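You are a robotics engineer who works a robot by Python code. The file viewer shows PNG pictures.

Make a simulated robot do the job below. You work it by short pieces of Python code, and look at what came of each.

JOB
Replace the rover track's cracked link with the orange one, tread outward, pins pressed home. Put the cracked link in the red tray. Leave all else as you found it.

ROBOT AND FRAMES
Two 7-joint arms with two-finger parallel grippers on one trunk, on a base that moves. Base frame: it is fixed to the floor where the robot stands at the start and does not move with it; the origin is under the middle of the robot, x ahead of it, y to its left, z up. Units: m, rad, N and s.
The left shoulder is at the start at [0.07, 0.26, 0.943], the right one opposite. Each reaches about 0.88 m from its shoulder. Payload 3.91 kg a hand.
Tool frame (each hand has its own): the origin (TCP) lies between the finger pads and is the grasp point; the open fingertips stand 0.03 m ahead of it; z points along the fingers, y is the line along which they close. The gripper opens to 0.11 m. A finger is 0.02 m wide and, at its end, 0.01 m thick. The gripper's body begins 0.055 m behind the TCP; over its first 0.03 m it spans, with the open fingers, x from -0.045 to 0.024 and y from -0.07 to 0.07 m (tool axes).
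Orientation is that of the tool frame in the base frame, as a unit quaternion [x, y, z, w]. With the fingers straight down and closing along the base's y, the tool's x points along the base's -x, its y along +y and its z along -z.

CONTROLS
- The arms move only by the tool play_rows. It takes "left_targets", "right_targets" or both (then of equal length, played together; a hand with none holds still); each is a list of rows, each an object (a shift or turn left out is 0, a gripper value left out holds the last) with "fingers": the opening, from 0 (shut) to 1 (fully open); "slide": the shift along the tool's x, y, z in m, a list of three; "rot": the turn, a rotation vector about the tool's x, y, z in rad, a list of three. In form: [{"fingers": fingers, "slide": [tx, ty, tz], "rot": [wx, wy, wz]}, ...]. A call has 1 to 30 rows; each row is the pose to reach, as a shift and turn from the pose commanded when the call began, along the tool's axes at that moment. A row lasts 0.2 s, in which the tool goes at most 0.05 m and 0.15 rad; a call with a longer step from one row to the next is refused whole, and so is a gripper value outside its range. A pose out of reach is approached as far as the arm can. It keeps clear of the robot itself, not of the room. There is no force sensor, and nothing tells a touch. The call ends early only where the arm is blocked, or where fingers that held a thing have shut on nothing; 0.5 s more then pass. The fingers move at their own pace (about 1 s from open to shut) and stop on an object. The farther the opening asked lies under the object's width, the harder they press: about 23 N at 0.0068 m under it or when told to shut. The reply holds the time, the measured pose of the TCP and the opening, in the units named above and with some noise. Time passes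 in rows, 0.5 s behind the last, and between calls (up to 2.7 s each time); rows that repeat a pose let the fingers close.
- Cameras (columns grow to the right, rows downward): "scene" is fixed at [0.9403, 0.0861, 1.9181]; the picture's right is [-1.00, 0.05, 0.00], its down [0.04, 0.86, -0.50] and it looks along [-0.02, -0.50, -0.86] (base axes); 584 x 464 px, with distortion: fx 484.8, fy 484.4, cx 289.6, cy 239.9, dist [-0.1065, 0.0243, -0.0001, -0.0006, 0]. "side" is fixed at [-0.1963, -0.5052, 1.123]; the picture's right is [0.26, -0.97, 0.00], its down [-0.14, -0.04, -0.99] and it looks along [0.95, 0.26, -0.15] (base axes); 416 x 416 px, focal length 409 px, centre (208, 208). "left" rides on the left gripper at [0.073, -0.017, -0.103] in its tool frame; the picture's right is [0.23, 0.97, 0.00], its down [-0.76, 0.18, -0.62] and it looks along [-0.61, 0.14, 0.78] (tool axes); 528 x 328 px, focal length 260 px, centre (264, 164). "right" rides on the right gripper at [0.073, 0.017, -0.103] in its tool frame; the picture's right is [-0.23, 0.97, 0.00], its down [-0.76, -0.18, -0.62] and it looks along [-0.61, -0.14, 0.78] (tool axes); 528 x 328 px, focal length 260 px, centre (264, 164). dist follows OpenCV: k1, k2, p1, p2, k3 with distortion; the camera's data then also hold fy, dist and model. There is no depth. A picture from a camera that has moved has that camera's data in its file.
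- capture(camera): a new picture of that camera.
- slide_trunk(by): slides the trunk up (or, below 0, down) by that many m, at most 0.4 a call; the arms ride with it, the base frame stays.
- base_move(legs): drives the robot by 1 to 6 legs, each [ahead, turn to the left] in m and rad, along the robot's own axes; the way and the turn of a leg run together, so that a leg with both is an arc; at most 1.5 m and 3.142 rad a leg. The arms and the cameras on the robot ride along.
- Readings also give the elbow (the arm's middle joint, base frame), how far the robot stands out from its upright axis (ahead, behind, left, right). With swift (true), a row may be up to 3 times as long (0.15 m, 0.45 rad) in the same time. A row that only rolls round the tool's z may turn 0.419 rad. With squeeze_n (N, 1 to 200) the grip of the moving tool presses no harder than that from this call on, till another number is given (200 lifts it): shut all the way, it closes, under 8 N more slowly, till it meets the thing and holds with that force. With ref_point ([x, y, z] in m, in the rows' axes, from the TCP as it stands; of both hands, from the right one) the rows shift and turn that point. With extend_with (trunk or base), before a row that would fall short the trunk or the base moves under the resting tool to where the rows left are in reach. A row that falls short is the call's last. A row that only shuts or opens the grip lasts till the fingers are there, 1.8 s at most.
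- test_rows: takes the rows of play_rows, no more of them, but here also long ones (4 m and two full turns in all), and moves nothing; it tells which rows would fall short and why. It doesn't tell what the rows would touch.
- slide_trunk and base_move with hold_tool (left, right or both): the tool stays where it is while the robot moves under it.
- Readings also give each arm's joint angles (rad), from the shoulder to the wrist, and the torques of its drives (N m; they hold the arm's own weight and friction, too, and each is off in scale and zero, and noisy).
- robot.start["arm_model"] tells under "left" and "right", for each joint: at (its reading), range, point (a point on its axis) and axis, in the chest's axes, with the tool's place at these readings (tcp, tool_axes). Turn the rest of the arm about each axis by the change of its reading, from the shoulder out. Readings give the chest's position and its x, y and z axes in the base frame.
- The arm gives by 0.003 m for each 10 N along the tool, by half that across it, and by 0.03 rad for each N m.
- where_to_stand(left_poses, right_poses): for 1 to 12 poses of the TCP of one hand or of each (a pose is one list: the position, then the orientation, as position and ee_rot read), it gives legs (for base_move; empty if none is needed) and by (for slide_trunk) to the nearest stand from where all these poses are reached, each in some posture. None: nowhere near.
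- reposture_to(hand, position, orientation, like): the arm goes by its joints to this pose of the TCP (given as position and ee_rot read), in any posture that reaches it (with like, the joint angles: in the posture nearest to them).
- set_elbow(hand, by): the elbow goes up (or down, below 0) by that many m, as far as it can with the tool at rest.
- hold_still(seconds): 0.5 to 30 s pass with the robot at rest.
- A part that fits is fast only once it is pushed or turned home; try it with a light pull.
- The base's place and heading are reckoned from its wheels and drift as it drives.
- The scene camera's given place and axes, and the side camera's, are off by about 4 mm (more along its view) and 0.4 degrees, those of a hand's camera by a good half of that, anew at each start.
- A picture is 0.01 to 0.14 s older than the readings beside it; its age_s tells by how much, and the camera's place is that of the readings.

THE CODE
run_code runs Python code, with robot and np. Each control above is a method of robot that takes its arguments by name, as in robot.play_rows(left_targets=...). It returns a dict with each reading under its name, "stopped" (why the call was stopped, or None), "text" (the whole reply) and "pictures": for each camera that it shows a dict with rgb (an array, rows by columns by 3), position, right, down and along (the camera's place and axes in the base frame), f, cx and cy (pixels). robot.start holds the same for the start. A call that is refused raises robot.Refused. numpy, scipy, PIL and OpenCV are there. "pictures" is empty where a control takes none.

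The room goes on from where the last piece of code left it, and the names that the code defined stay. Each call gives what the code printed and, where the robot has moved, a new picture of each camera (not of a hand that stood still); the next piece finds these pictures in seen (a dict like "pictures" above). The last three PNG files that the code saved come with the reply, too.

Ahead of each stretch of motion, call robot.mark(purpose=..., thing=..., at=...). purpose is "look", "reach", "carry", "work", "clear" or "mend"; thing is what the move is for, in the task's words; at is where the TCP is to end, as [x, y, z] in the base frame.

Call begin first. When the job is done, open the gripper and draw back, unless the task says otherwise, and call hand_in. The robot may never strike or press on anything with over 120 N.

Request:
begin()

```text
The code runs in /workdir/runs/start0.
t: 0.0
left_position: [0.457, -0.0079, 1.068]
left_ee_rot: [0.0, 1.0, 0.0, 0.0]
left_opening: 0.1099
left_joint angles: [2.815, -0.183, -2.435, 1.388, -0.405, 1.374, -2.815]
left_joint torques: [18.63, 10.53, 0.09, -8.32, 0.12, -0.02, 0.08]
left_elbow: [0.2109, 0.1707, 1.2824]
right_position: [0.4356, -0.4132, 0.9731]
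right_ee_rot: [0.0, 1.0, 0.0, -0.001]
right_opening: 0.11
right_joint angles: [-0.258, 2.553, 0.382, 1.833, -1.182, 0.874, 2.351]
right_joint torques: [12.79, 10.09, 6.03, -5.22, 0.01, 0.01, -0.04]
right_elbow: [0.1778, -0.4618, 1.2445]
trunk travel left (down, up): [-0.453, 0.487]
robot x, y, heading: [-0.0017, 0.0, -0.0]
stands out: [0.506, 0.284, 0.326, 0.541]
chest position: [0.0008, -0.0001, 0.9431]
chest axes: [[1.0, 0.0, -0.0001], [0.0, 1.0, 0.0002], [0.0001, -0.0002, 1.0]]
at 0 s; pictures: scene, right, left, side
```

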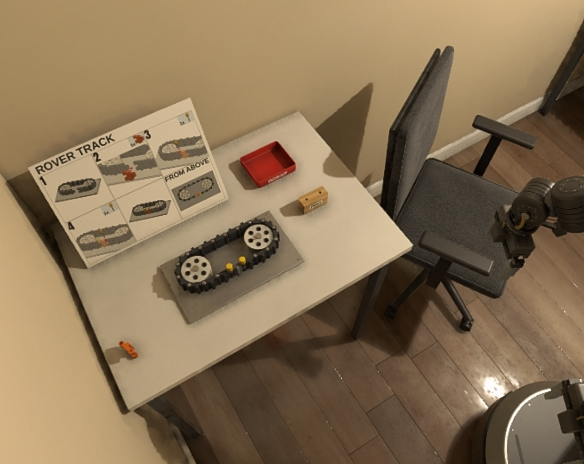

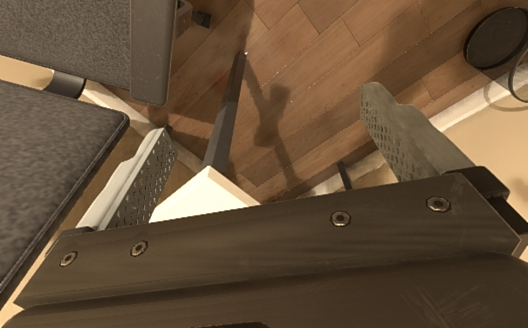

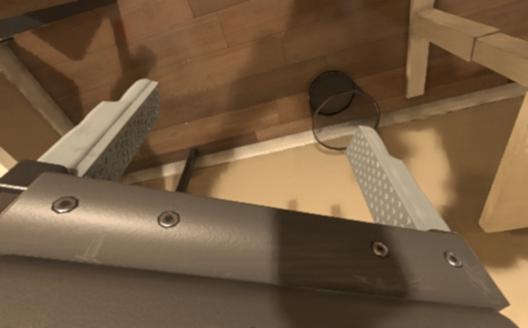

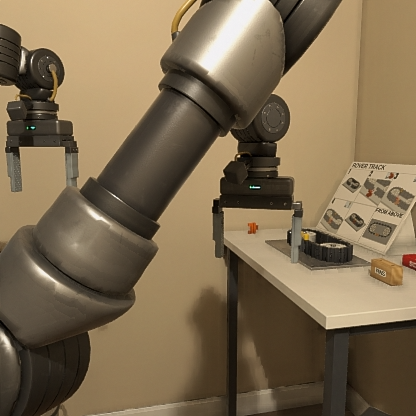

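```python
from PIL import Image
import cv2, json
S=robot.start
print(S.keys())
print(S['text'])
for k,v in S['pictures'].items():
    print(k,{a:(b if a!='rgb' else b.shape) for a,b in v.items()})
print(json.dumps(S['arm_model'],default=lambda x: np.array(x).tolist()))
def crop(p,box,s,name):
    im=Image.fromarray(p['rgb'] if isinstance(p,dict) else p).crop(box)
    im=im.resize((int(im.width*s),int(im.height*s)),Image.BICUBIC); im.save(name)
sc=S['pictures']['scene']
crop(sc,(20,90,240,275),5,'a.png')
crop(sc,(140,180,340,330),6,'b.png')
crop(S['pictures']['side'],(216,150,416,330),5,'c.png')
```

```text
dict_keys(['stopped', 'text', 't', 'left_position', 'left_ee_rot', 'left_opening', 'left_joint angles', 'left_joint torques', 'left_elbow', 'right_position', 'right_ee_rot', 'right_opening', 'right_joint angles', 'right_joint torques', 'right_elbow', 'trunk travel left (down, up)', 'robot x, y, heading', 'stands out', 'chest position', 'chest axes', 'pictures', 'arm_model'])
t: 0.0
left_position: [0.457, -0.0079, 1.068]
left_ee_rot: [0.0, 1.0, 0.0, 0.0]
left_opening: 0.1099
left_joint angles: [2.815, -0.183, -2.435, 1.388, -0.405, 1.374, -2.815]
left_joint torques: [18.63, 10.53, 0.09, -8.32, 0.12, -0.02, 0.08]
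left_elbow: [0.2109, 0.1707, 1.2824]
right_position: [0.4356, -0.4132, 0.9731]
right_ee_rot: [0.0, 1.0, 0.0, -0.001]
right_opening: 0.11
right_joint angles: [-0.258, 2.553, 0.382, 1.833, -1.182, 0.874, 2.351]
right_joint torques: [12.79, 10.09, 6.03, -5.22, 0.01, 0.01, -0.04]
right_elbow: [0.1778, -0.4618, 1.2445]
trunk travel left (down, up): [-0.453, 0.487]
robot x, y, heading: [-0.0017, 0.0, -0.0]
stands out: [0.506, 0.284, 0.326, 0.541]
chest position: [0.0008, -0.0001, 0.9431]
chest axes: [[1.0, 0.0, -0.0001], [0.0, 1.0, 0.0002], [0.0001, -0.0002, 1.0]]
scene {'position': array([0.9403, 0.0861, 1.9181]), 'right': array([-0.9989,  0.046 ,  0.    ]), 'down': array([ 0.0397,  0.8638, -0.5023]), 'along': array([-0.0231, -0.5017, -0.8647]), 'f': 484.8, 'cx': 289.6, 'cy': 239.9, 'fy': 484.4, 'dist': array([-1.065e-01,  2.430e-02, -1.000e-04, -6.000e-04,  0.000e+00]), 'model': 'radial', 'age_s': 0.08, 'rgb': (464, 584, 3)}
right {'position': array([ 0.3631, -0.3963,  1.076 ]), 'right': array([ 0.2283,  0.9736, -0.0014]), 'down': array([ 0.7614, -0.1777,  0.6235]), 'along': array([ 0.6068, -0.1434, -0.7818]), 'f': 260.3, 'cx': 264.0, 'cy': 164.0, 'age_s': 0.052, 'rgb': (328, 528, 3)}
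left {'position': array([ 0.3839, -0.0255,  1.1717]), 'right': array([-2.262e-01,  9.741e-01,  4.000e-04]), 'down': array([0.7624, 0.1769, 0.6226]), 'along': array([ 0.6064,  0.1411, -0.7826]), 'f': 260.3, 'cx': 264.0, 'cy': 164.0, 'age_s': 0.032, 'rgb': (328, 528, 3)}
side {'position': array([-0.1963, -0.5052,  1.123 ]), 'right': array([ 0.2611, -0.9653,  0.    ]), 'down': array([-0.1424, -0.0385, -0.9891]), 'along': array([ 0.9548,  0.2582, -0.1475]), 'f': 409.0, 'cx': 208.0, 'cy': 208.0, 'age_s': 0.082, 'rgb': (416, 416, 3)}
{"left": {"at": [2.81574, -0.18291, -2.43404, 1.38806, -0.40527, 1.37392, -2.81609], "range": [[-1.15192, 2.96706], [-0.40143, 2.56563], [-2.56563, 2.56563], [0.03491, 2.51327], [-1.46608, 1.46608], [-2.00713, 2.00713], [-3.00197, 3.00197]], "point": [[0.0699, 0.188, 0.0], [0.0699, 0.2603, 0.0], [0.1056, 0.2397, 0.1058], [0.2101, 0.1718, 0.3416], [0.3848, 0.0163, 0.3303], [0.4568, -0.008, 0.3151], [0.4568, -0.008, 0.2601]], "axis": [[0.0, -1.0, 0.0002], [-0.9474, 0.0001, 0.3199], [-0.3146, 0.1817, -0.9317], [0.66, 0.7473, -0.0772], [-0.1854, 0.0625, -0.9807], [0.3195, 0.9476, 0.0], [0.0, 0.0, 1.0]], "slides": [false, false, false, false, false, false, false], "tcp": [0.4568, -0.008, 0.1251], "tool_axes": [[-1.0, -0.0004, 0.0], [-0.0004, 1.0, 0.0], [0.0, 0.0, -1.0]]}, "right": {"at": [-0.25796, 2.55324, 0.3824, 1.8326, -1.18176, 0.87458, 2.35131], "range": [[-1.15192, 2.96706], [-0.40143, 2.56563], [-2.56563, 2.56563], [0.03491, 2.51327], [-1.46608, 1.46608], [-2.00713, 2.00713], [-3.00197, 3.00197]], "point": [[0.0699, -0.1876, 0.0001], [0.0699, -0.26, 0.0001], [0.0939, -0.323, 0.0915], [0.1796, -0.4603, 0.3034], [0.3937, -0.3715, 0.2708], [0.4356, -0.4138, 0.2211], [0.4356, -0.4139, 0.1661]], "axis": [[0.0, -1.0, 0.0002], [-0.967, 0.0, 0.2549], [0.212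, -0.5548, 0.8045], [-0.2297, 0.7719, 0.5929], [0.4506, -0.4556, 0.7677], [0.7111, 0.7031, -0.0001], [0.0003, -0.0005, -1.0]], "slides": [false, false, false, false, false, false, false], "tcp": [0.4357, -0.4139, 0.0311], "tool_axes": [[-1.0, 0.0008, -0.0003], [0.0008, 1.0, -0.0005], [0.0003, -0.0005, -1.0]]}}
at 0 s; pictures: a.png, b.png, c.png
```

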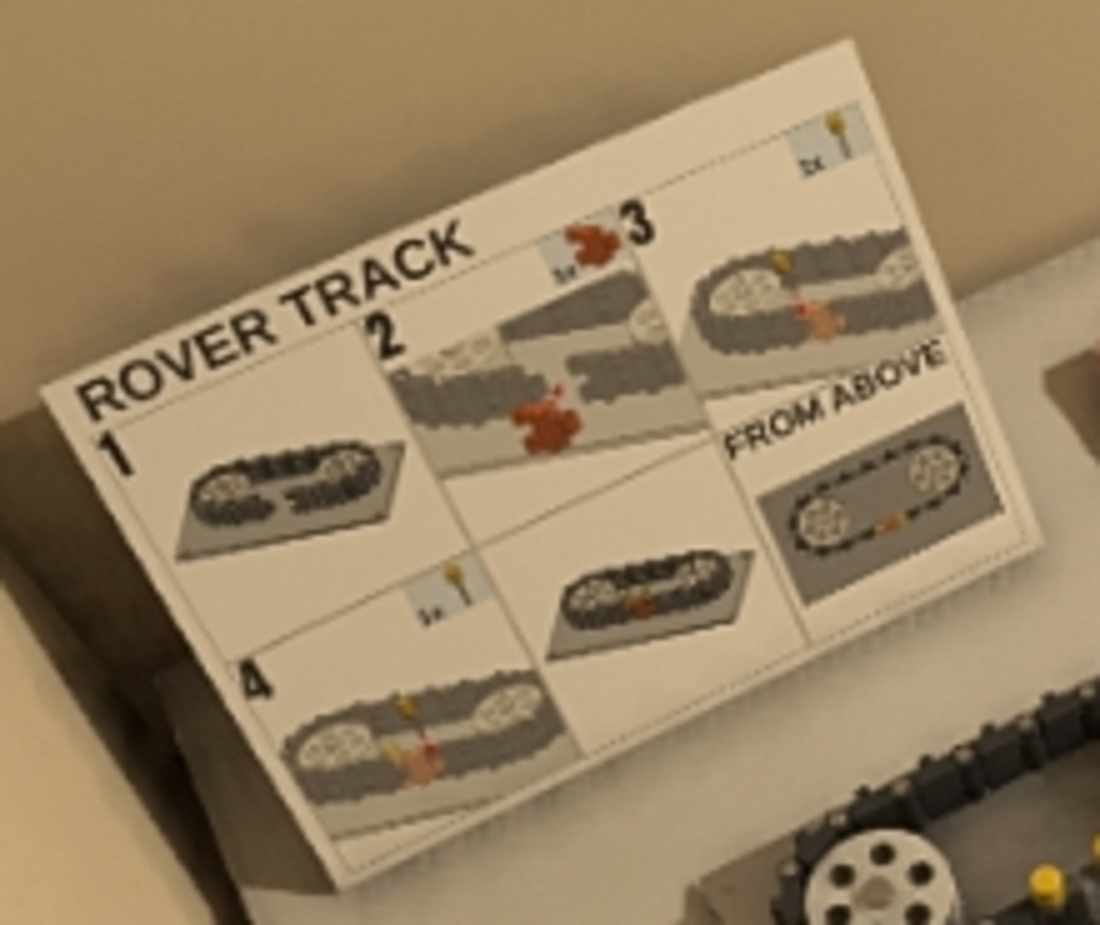

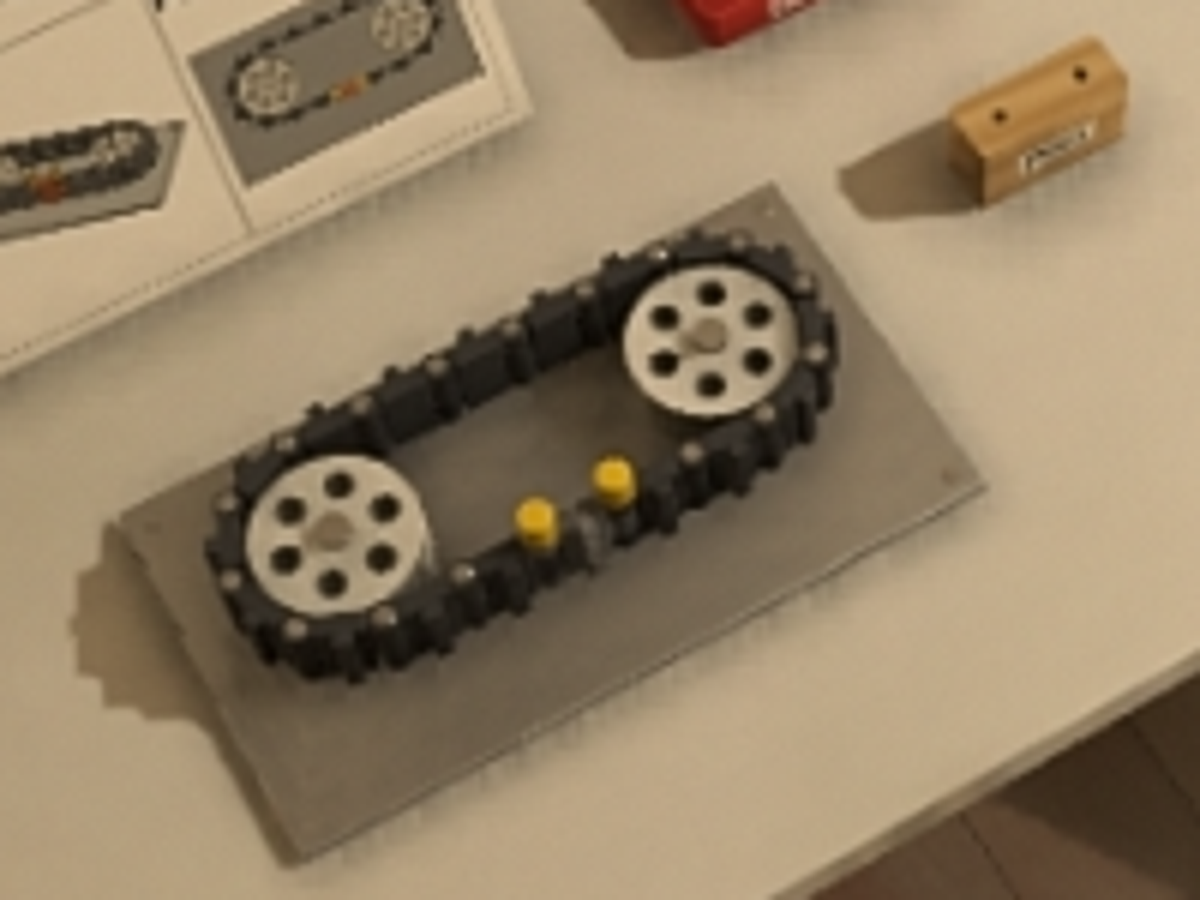

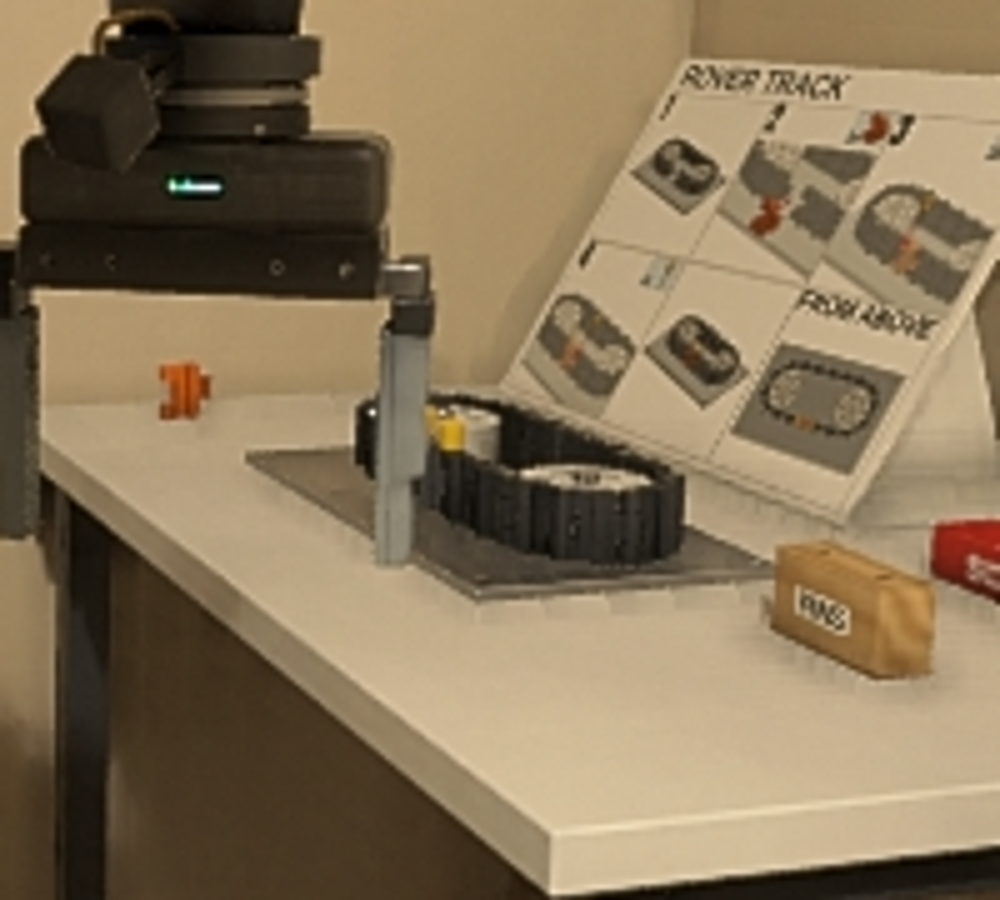

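```python
def avg(cam,n=8):
    ps=[robot.capture(camera=cam)['pictures'][cam] for _ in range(n)]
    p=dict(ps[-1]); p['rgb']=np.clip(np.mean([q['rgb'].astype(float) for q in ps],0)+.5,0,255).astype(np.uint8)
    for k in ('position','right','down','along'):
        p[k]=np.mean([np.array(q[k],float) for q in ps],0)
    return p
def Kd(p):
    K=np.array([[p['f'],0,p['cx']],[0,p.get('fy',p['f']),p['cy']],[0,0,1.]])
    return K,np.array(p.get('dist',np.zeros(5)),float)
def Rc(p): return np.array([p['right'],p['down'],p['along']],float)
def ray(p,uv):
    K,d=Kd(p)
    x=cv2.undistortPointsIter(np.array([[uv]],float),K,d,None,None,(3,50,1e-10))[0,0]
    v=Rc(p).T@np.array([x[0],x[1],1]); return np.array(p['position'],float),v/np.linalg.norm(v)
def onz(p,uv,z):
    o,v=ray(p,uv); return o+v*(z-o[2])/v[2]
def proj(p,X):
    X=np.atleast_2d(np.array(X,float)); K,d=Kd(p)
    c=(X-np.array(p['position']))@Rc(p).T
    return cv2.projectPoints(c,np.zeros(3),np.zeros(3),K,d)[0][:,0]
def tri(*obs):
    A=np.zeros((3,3));b=np.zeros(3); rs=[]
    for p,uv in obs:
        o,v=ray(p,uv); M=np.eye(3)-np.outer(v,v); A+=M;b+=M@o; rs.append((o,M))
    X=np.linalg.solve(A,b); return X,[round(float(np.linalg.norm(M@(X-o))),4) for o,M in rs]
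from PIL import ImageDraw
def zoom(p,box,s,name,step=10,gain=1.0,pts=None,gamma=1.0):
    a=p['rgb'] if isinstance(p,dict) else p
    a=np.clip(255*(a/255.*gain)**gamma,0,255).astype(np.uint8)
    im=Image.fromarray(a).crop(box); im=im.resize((int(im.width*s),int(im.height*s)),Image.BICUBIC)
    d=ImageDraw.Draw(im)
    for u in range((box[0]//step+1)*step,box[2],step):
        x=(u-box[0]+.5)*s; d.line([(x,0),(x,8)],fill=(0,255,255)); d.text((x+2,8),str(u),fill=(0,255,255))
    for v in range((box[1]//step+1)*step,box[3],step):
        y=(v-box[1]+.5)*s; d.line([(0,y),(8,y)],fill=(0,255,255)); d.text((10,y-5),str(v),fill=(0,255,255))
    if pts is not None:
        for u,v in pts:
            x=(u-box[0]+.5)*s;y=(v-box[1]+.5)*s; d.ellipse([x-1.5,y-1.5,x+1.5,y+1.5],fill=(0,255,0))
    im.save(name); return im
np.set_printoptions(precision=4,suppress=True)
sc=avg('scene',10); sd=avg('side',10)
print(robot.capture(camera='scene')['text'])
zoom(sc,(200,235,270,295),16,'a.png',gamma=.7)
zoom(sc,(105,325,155,375),18,'b.png')
zoom(sd,(235,208,275,248),22,'c.png')
```

```text
taken
at 0 s; pictures: a.png, b.png, c.png
```

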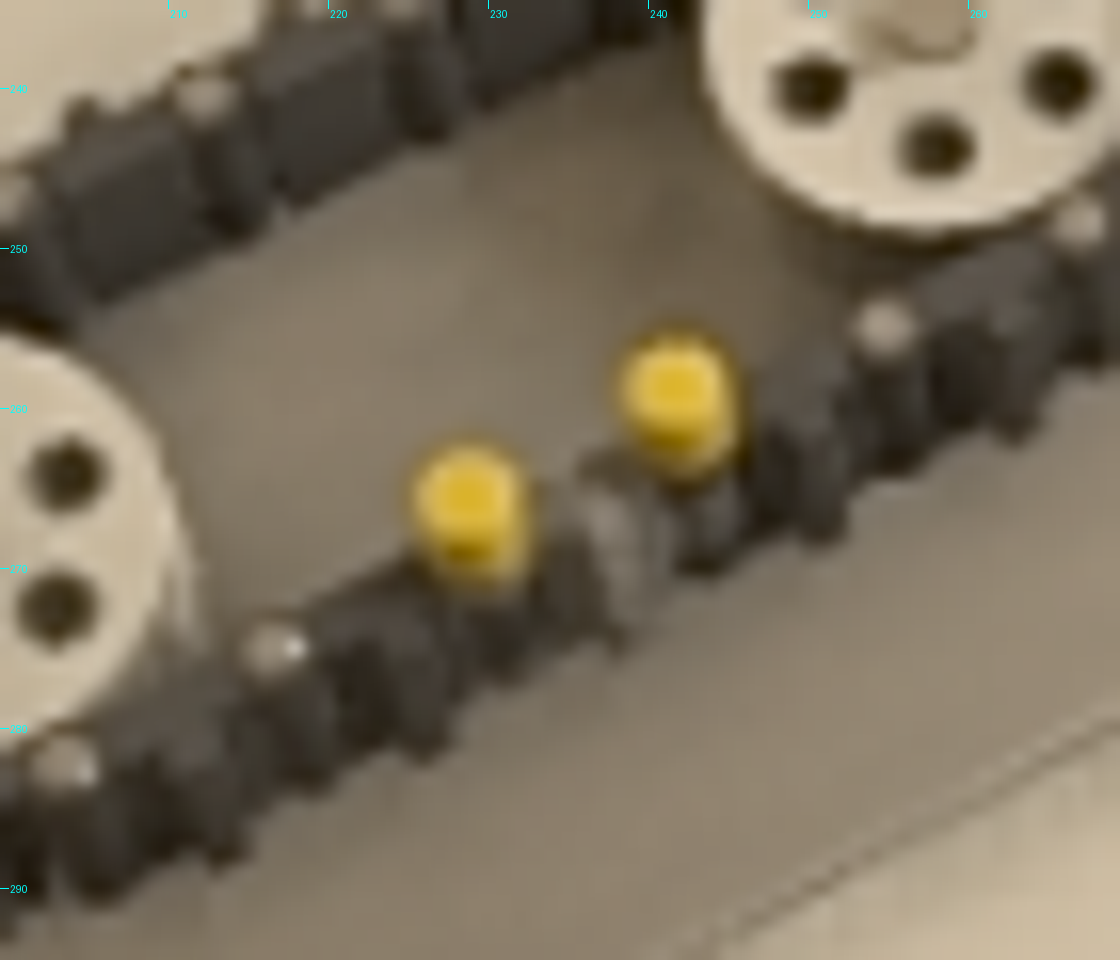

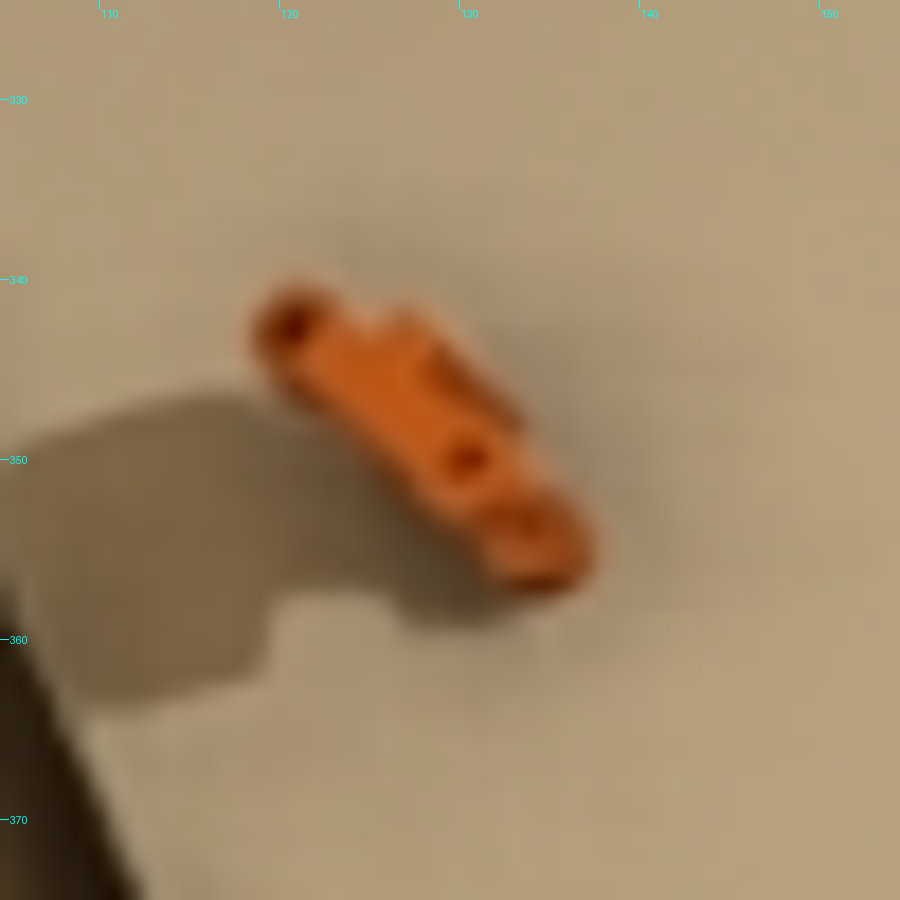

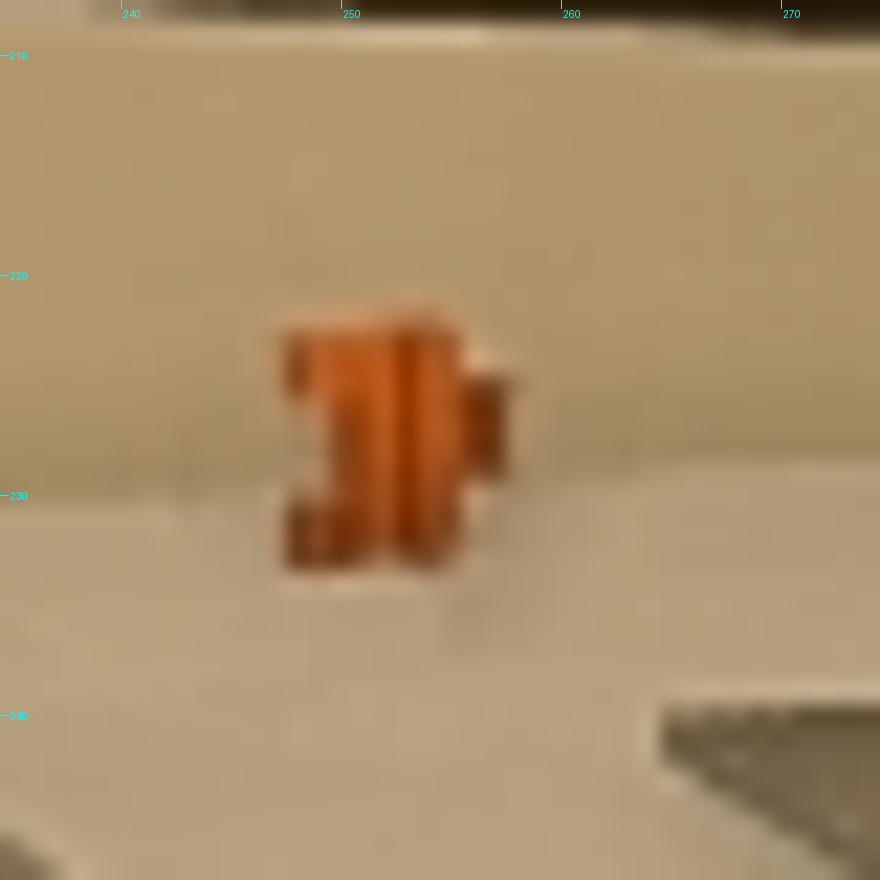

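```python
zoom(sc,(220,100,430,290),5.5,'a.png')
zoom(sd,(256,215,416,345),7,'b.png')
zoom(sc,(40,200,310,430),4.5,'c.png')
```

```text
at 0 s; pictures: a.png, b.png, c.png
```

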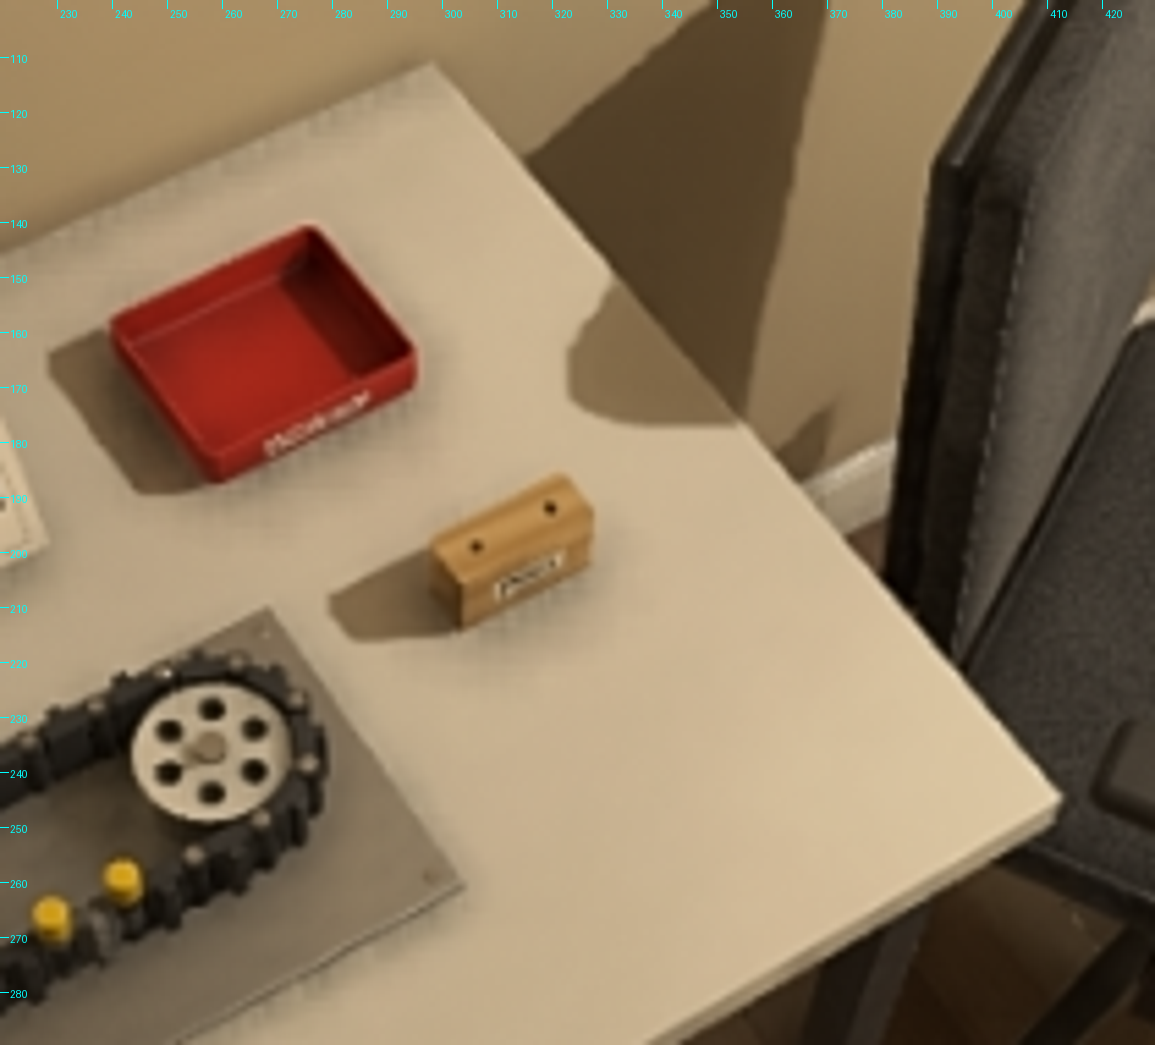

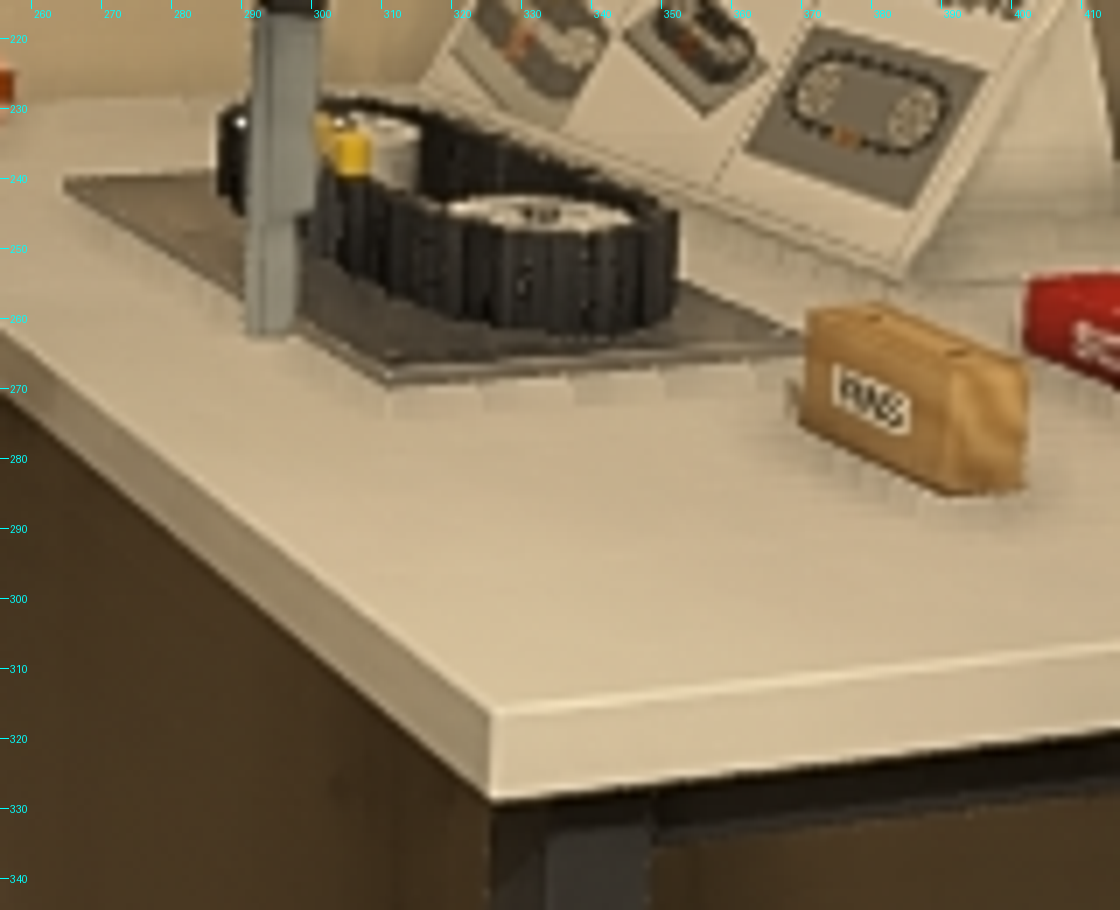

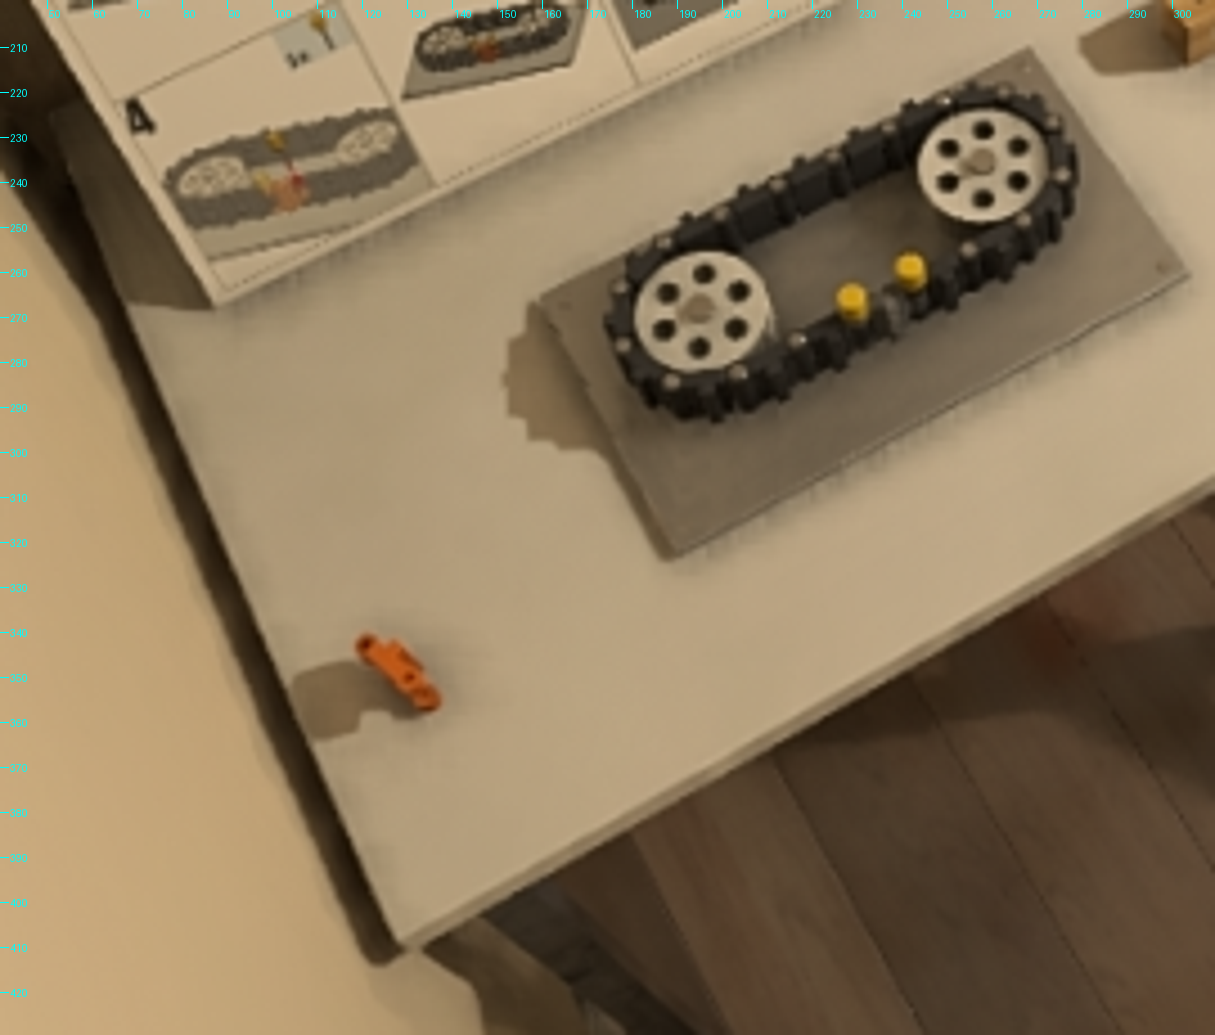

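```python
print('table corner',tri((sc,(412.5,244.3)),(sd,(325.7,316.2))))
print('plate FR',tri((sc,(303.8,260.3)),(sd,(311.5,267))))
print('plate FL',tri((sc,(189.5,322.5)),(sd,(264.5,240))))
print('hole1',tri((sc,(306,198.8)),(sd,(380.5,260))))
print('hole2',tri((sc,(319.6,192)),(sd,(392.4,264.8))))
print('pinR top',tri((sc,(241.7,258.5)),(sd,(305.7,233))))
print('orange top',tri((sc,(130.3,350)),(sd,(249.3,222.3))))
print('poster corner',tri((sc,(228,198.5)),(sd,(384.5,254.5))))
```

```text
table corner (array([ 0.5837, -0.5304,  0.8024]), [0.002, 0.002])
plate FR (array([ 0.8771, -0.4951,  0.811 ]), [0.0012, 0.0012])
plate FL (array([ 1.1632, -0.3362,  0.811 ]), [0.0001, 0.0001])
hole1 (array([ 0.8617, -0.6609,  0.847 ]), [0.0003, 0.0003])
hole2 (array([ 0.8234, -0.6819,  0.8471]), [0.0, 0.0])
pinR top (array([ 1.0318, -0.4746,  0.8698]), [0.0002, 0.0002])
orange top (array([ 1.2902, -0.2618,  0.8454]), [0.0007, 0.0007])
poster corner (array([ 1.0765, -0.7013,  0.8076]), [0.0012, 0.0012])
at 0 s; pictures: none, as the robot has not moved
```

```python
zt=0.805
for n,uv,z in [('tFR',(412.5,244.3),zt),('tFL',(129,408.7),zt),('tBR',(298,111),zt),('tBL',(50,225),zt),
  ('plFR',(303.8,260.3),.81),('plFL',(189.5,322.5),.81),('plBR',(268.3,210),.81),('plBL',(159.3,265.7),.81),
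  ('pinL',(228.7,265.4),.87),('pinR',(241.7,258.5),.87),
  ('tray1',(239.5,159),.835),('tray2',(276,140.6),.835),('tray3',(295,163),.835),('tray4',(258.5,183),.835),
  ('postBL',(88,267),zt),('postBR',(228,198.5),zt),('wheelL',(194.5,267.5),.853),('wheelR',(257.5,235.3),.853),
  ('o1',(120.8,342.5),.835),('o2',(130.3,350),.845),
  ('chair arm a',(422,235),.68),('chair arm b',(490,270),.68),('chair seat c',(500,297),.5),('chair seat d',(530,210),.5),('chair wheel',(466,325),.03),('chair wheel2',(392,315),.03),('chairback',(392,130),1.0),('chairback2',(450,48),1.0),
  ('leg FR foot',(358,338),0),('leg FL foot',(192,436),0),('base edge',(475,440),.2),('base edge',(540,383),.2),('base edge',(490,445),.28)]:
    print(n,onz(sc,uv,z))
zoom(sc,(330,30,584,464),2.6,'a.png',step=20,gamma=.7)
zoom(sc,(0,300,400,464),3,'b.png',step=20,gamma=.7)
zoom(sd,(0,0,416,416),2.6,'c.png',step=20,gamma=.7)
```

```text
tFR [ 0.5846 -0.5311  0.805 ]
tFL [ 1.2921 -0.1366  0.805 ]
tBR [ 0.8622 -1.0308  0.805 ]
tBL [ 1.5723 -0.6381  0.805 ]
plFR [ 0.8769 -0.4943  0.81  ]
plFL [ 1.1634 -0.3367  0.81  ]
plBR [ 0.9647 -0.6543  0.81  ]
plBL [ 1.2504 -0.4952  0.81  ]
pinL [ 1.0634 -0.4572  0.87  ]
pinR [ 1.0319 -0.4748  0.87  ]
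tray1 [ 1.0428 -0.8177  0.835 ]
tray2 [ 0.9358 -0.8826  0.835 ]
tray3 [ 0.8843 -0.7954  0.835 ]
tray4 [ 0.9893 -0.7291  0.835 ]
postBL [ 1.4413 -0.5019  0.805 ]
postBR [ 1.0767 -0.7017  0.805 ]
wheelL [ 1.15   -0.4639  0.853 ]
wheelR [ 0.9932 -0.5492  0.853 ]
o1 [ 1.3179 -0.2833  0.835 ]
o2 [ 1.2901 -0.2612  0.845 ]
chair arm a [ 0.5102 -0.631   0.68  ]
chair arm b [ 0.3304 -0.5044  0.68  ]
chair seat c [ 0.2327 -0.4919  0.5   ]
chair seat d [ 0.0296 -0.8215  0.5   ]
chair wheel [ 0.1765 -0.5669  0.03  ]
chair wheel2 [ 0.4808 -0.6285  0.03  ]
chairback [ 0.6396 -0.759   1.    ]
chairback2 [ 0.4121 -1.0801  1.    ]
leg FR foot [ 0.6291 -0.5467  0.    ]
leg FL foot [ 1.2957 -0.1889  0.    ]
base edge [ 0.3009 -0.0955  0.2   ]
base edge [ 0.0173 -0.2709  0.2   ]
base edge [ 0.2842 -0.0677  0.28  ]
at 0 s; pictures: a.png, b.png, c.png
```

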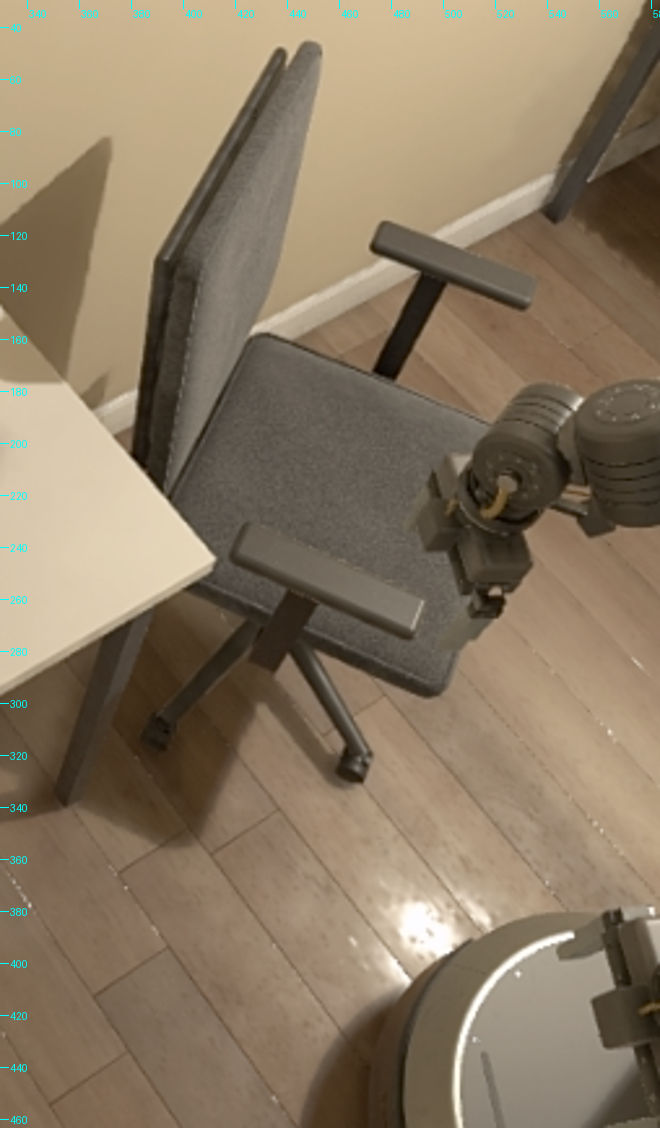

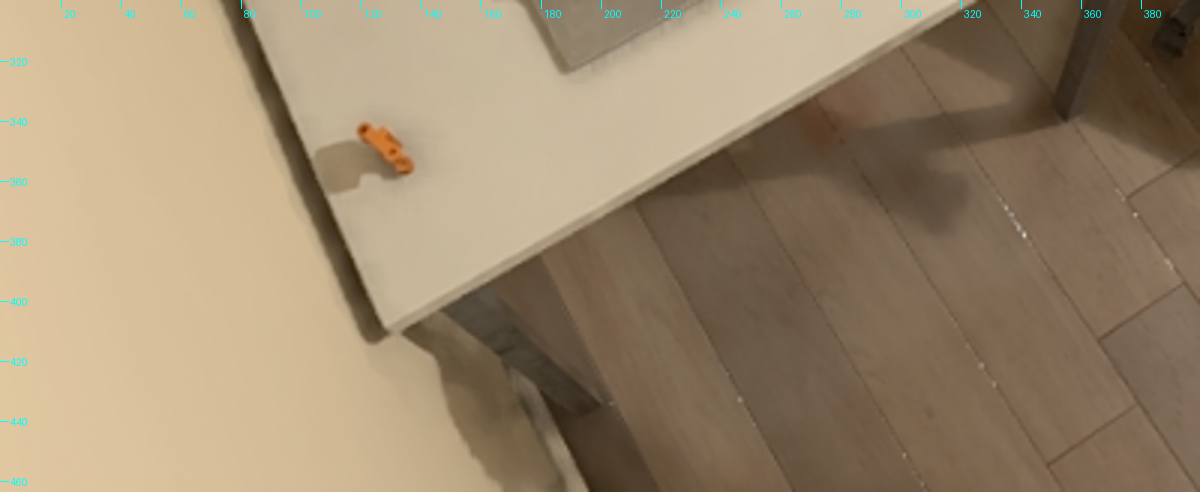

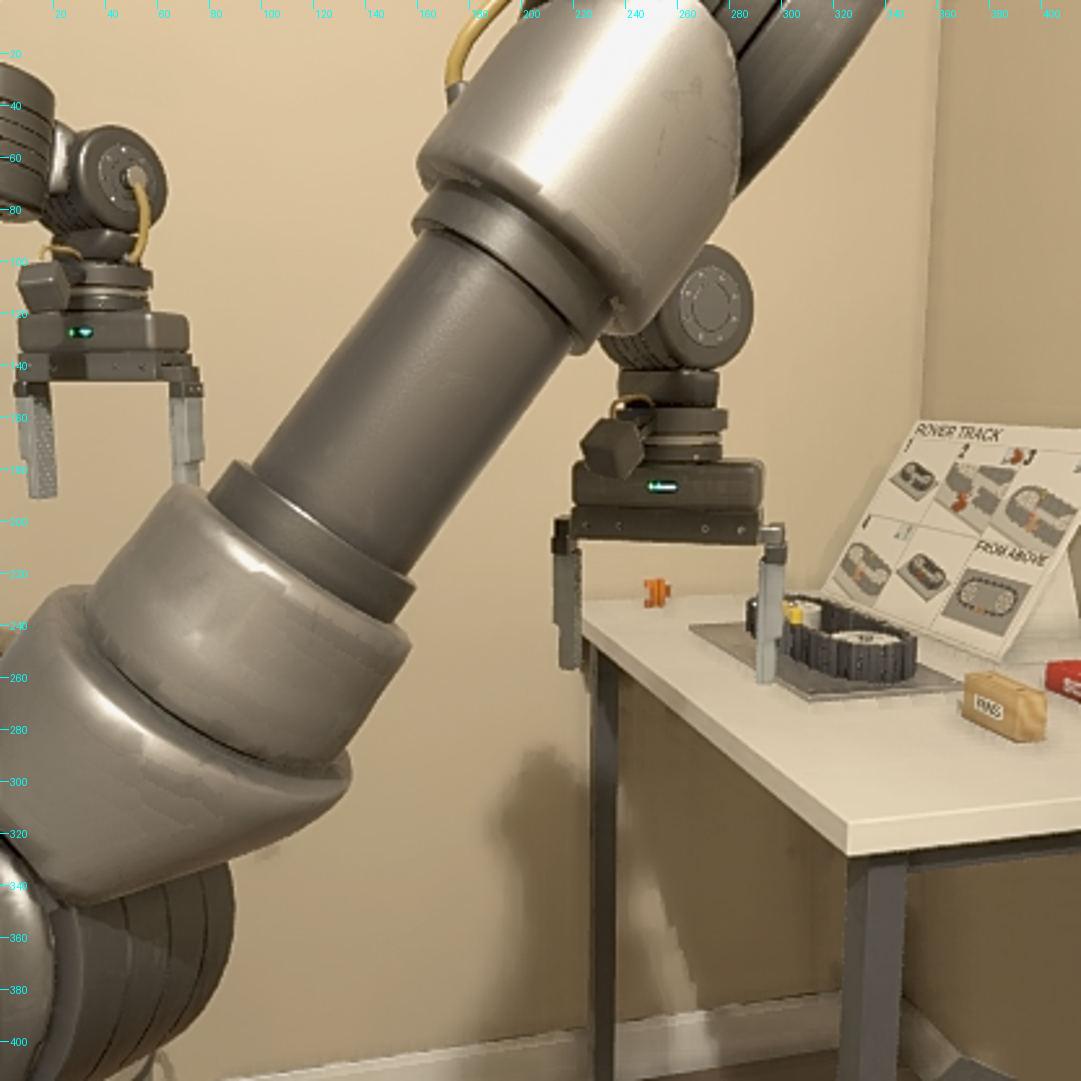

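```python
th=np.radians(29.05); Lh=np.array([np.cos(th),np.sin(th),0]); Ah=np.array([np.sin(th),-np.cos(th),0]); Zh=np.array([0,0,1.])
O=np.array([1.0477,-0.466,0])
def T(X): X=np.array(X)-O; return np.array([X@Ah,X@Lh,X@Zh]).T
def B(a,l,z): return O+a*Ah+l*Lh+z*Zh
lf=avg('left',6); rt=avg('right',6)
zoom(sc,(160,405,220,464),16,'a.png',gamma=.5)
zoom(sd,(180,370,380,416),6,'b.png',gamma=.6)
zoom(lf,(100,60,528,220),3,'c.png',step=20)
```

```text
at 0 s; pictures: a.png, b.png, c.png
```

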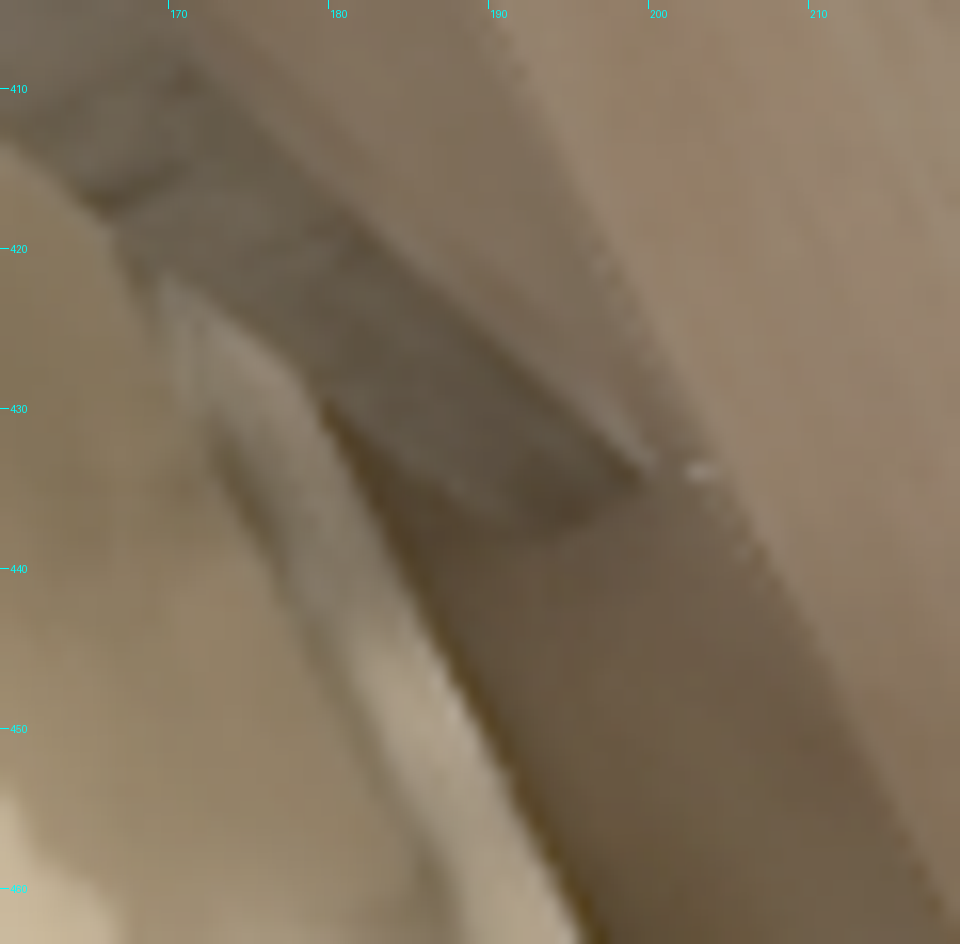

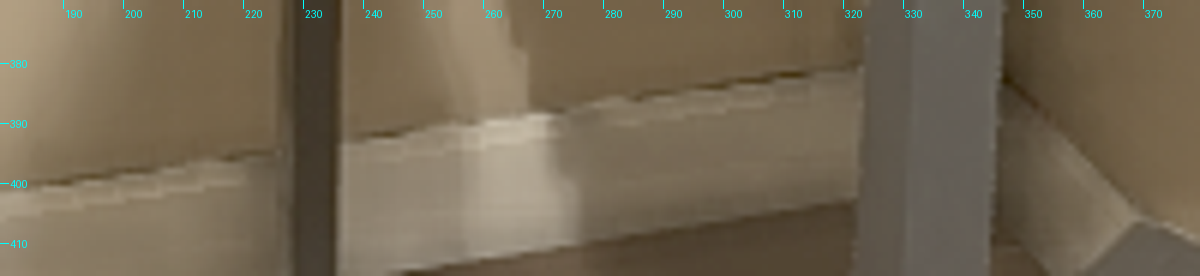

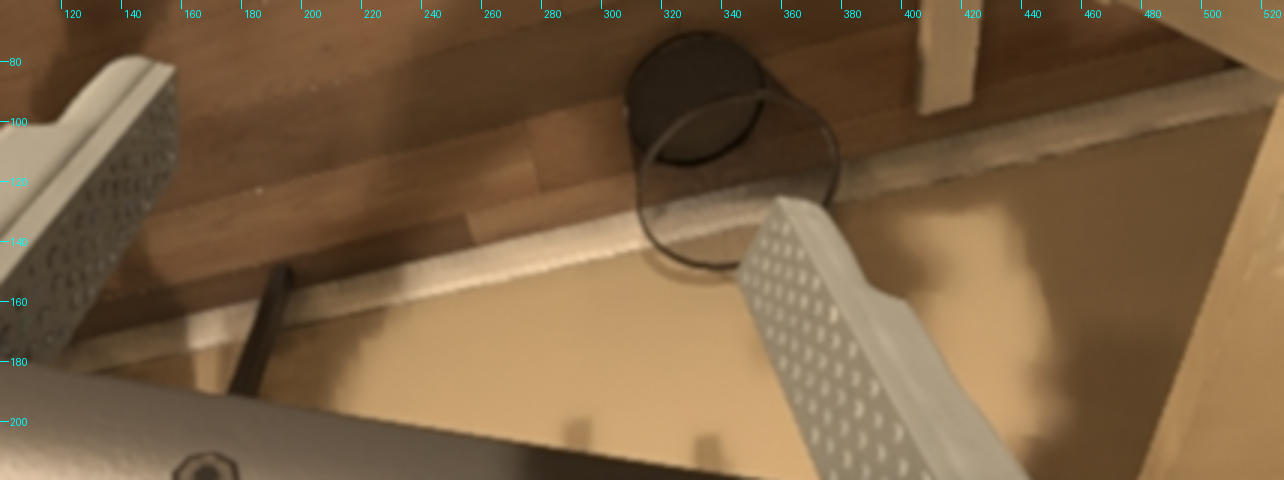

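```python
for n,p,uv,z in [('skirt',sc,(196,463),0),('skirt',sc,(179.5,430),0),('skirt',sd,(244,415),0),('skirt',sd,(322,402.3),0),('skirt',lf,(260,141),0),('skirt',lf,(500,85),0),
   ('bin',lf,(331,92),0),('bin top',lf,(345,119),.28),('bin top',lf,(345,90),.28),('bin top',lf,(312,119),.28),('leg',lf,(406,97),0),('leg',lf,(423,93),0),('tab2 corner',lf,(480,230),.75),('tab2 edge',lf,(526,93),.75),('leg ours',lf,(194,149),0),('leg ours',sc,(196,436),0),('bin',rt,(493,37),0),
   ('tFL',sc,(129,408.7),zt),('tL',sc,(70,272),zt),('tFR',sc,(412.5,244.3),zt),('tBR',sc,(298,111),zt),('o1',sc,(120.8,342.5),.835),('o2',sc,(130.3,350),.845),('back skirt',sc,(520,121),0)]:
    X=onz(p,uv,z); print(n,X,T(X))
# poster top
X,e=tri((sc,(28.3,167.5)),(sd,(353,162.3)));print('poster TL',T(X),e)
print('poster TR',T(onz(sc,(190,98),X[2])))
# wall corner ray
o,v=ray(sd,(358,100)); 
for a in (.41,.42,.43,.44): 
    t=(a-T(o)[0])/(v@Ah); print(T(o+t*v))
```

```text
skirt [ 1.2771 -0.0918  0.    ] [-0.2157  0.3822  0.    ]
skirt [ 1.3443 -0.2123  0.    ] [-0.0777  0.3824  0.    ]
skirt [ 1.3731 -0.2388  0.    ] [-0.0406  0.3948  0.    ]
skirt [ 1.5498 -0.5582  0.    ] [0.3244 0.3941 0.    ]
skirt [1.1428 0.1291 0.    ] [-0.474   0.3721  0.    ]
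skirt [0.5889 1.1455 0.    ] [-1.6315  0.3814  0.    ]
bin [0.7979 0.3953 0.    ] [-0.8743  0.1998  0.    ]
bin top [0.7888 0.3889 0.28  ] [-0.873   0.1888  0.28  ]
bin top [0.6806 0.3406 0.28  ] [-0.8834  0.0708  0.28  ]
bin top [0.8175 0.2651 0.28  ] [-0.7509  0.1538  0.28  ]
leg [0.7403 0.7538 0.    ] [-1.2156  0.3236  0.    ]
leg [0.7042 0.8209 0.    ] [-1.2918  0.3246  0.    ]
tab2 corner [0.7972 0.646  0.75  ] [-1.0937  0.321   0.75  ]
tab2 edge [0.4595 0.4499 0.75  ] [-1.0863 -0.0694  0.75  ]
leg ours [ 1.2761 -0.2131  0.    ] [-0.1102  0.3224  0.    ]
leg ours [ 1.2805 -0.1885  0.    ] [-0.1296  0.3383  0.    ]
bin [0.7948 0.3953 0.    ] [-0.8757  0.1971  0.    ]
tFL [ 1.2921 -0.1366  0.805 ] [-0.1693  0.3736  0.805 ]
tL [ 1.4876 -0.4892  0.805 ] [0.2339 0.3733 0.805 ]
tFR [ 0.5846 -0.5311  0.805 ] [-0.1679 -0.4365  0.805 ]
tBR [ 0.8622 -1.0308  0.805 ] [ 0.4036 -0.4364  0.805 ]
o1 [ 1.3179 -0.2833  0.835 ] [-0.0285  0.325   0.835 ]
o2 [ 1.2901 -0.2612  0.845 ] [-0.0613  0.3114  0.845 ]
back skirt [-0.4202 -1.7289  0.    ] [ 0.3912 -1.8965  0.    ]
poster TL [0.3716 0.3258 1.063 ] [0.0008, 0.0008]
poster TR [ 0.3675 -0.0905  1.063 ]
[0.41   0.3709 1.3076]
[0.42   0.386  1.3095]
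[0.43   0.4011 1.3114]
[0.44   0.4161 1.3133]
at 0 s; pictures: none, as the robot has not moved
```

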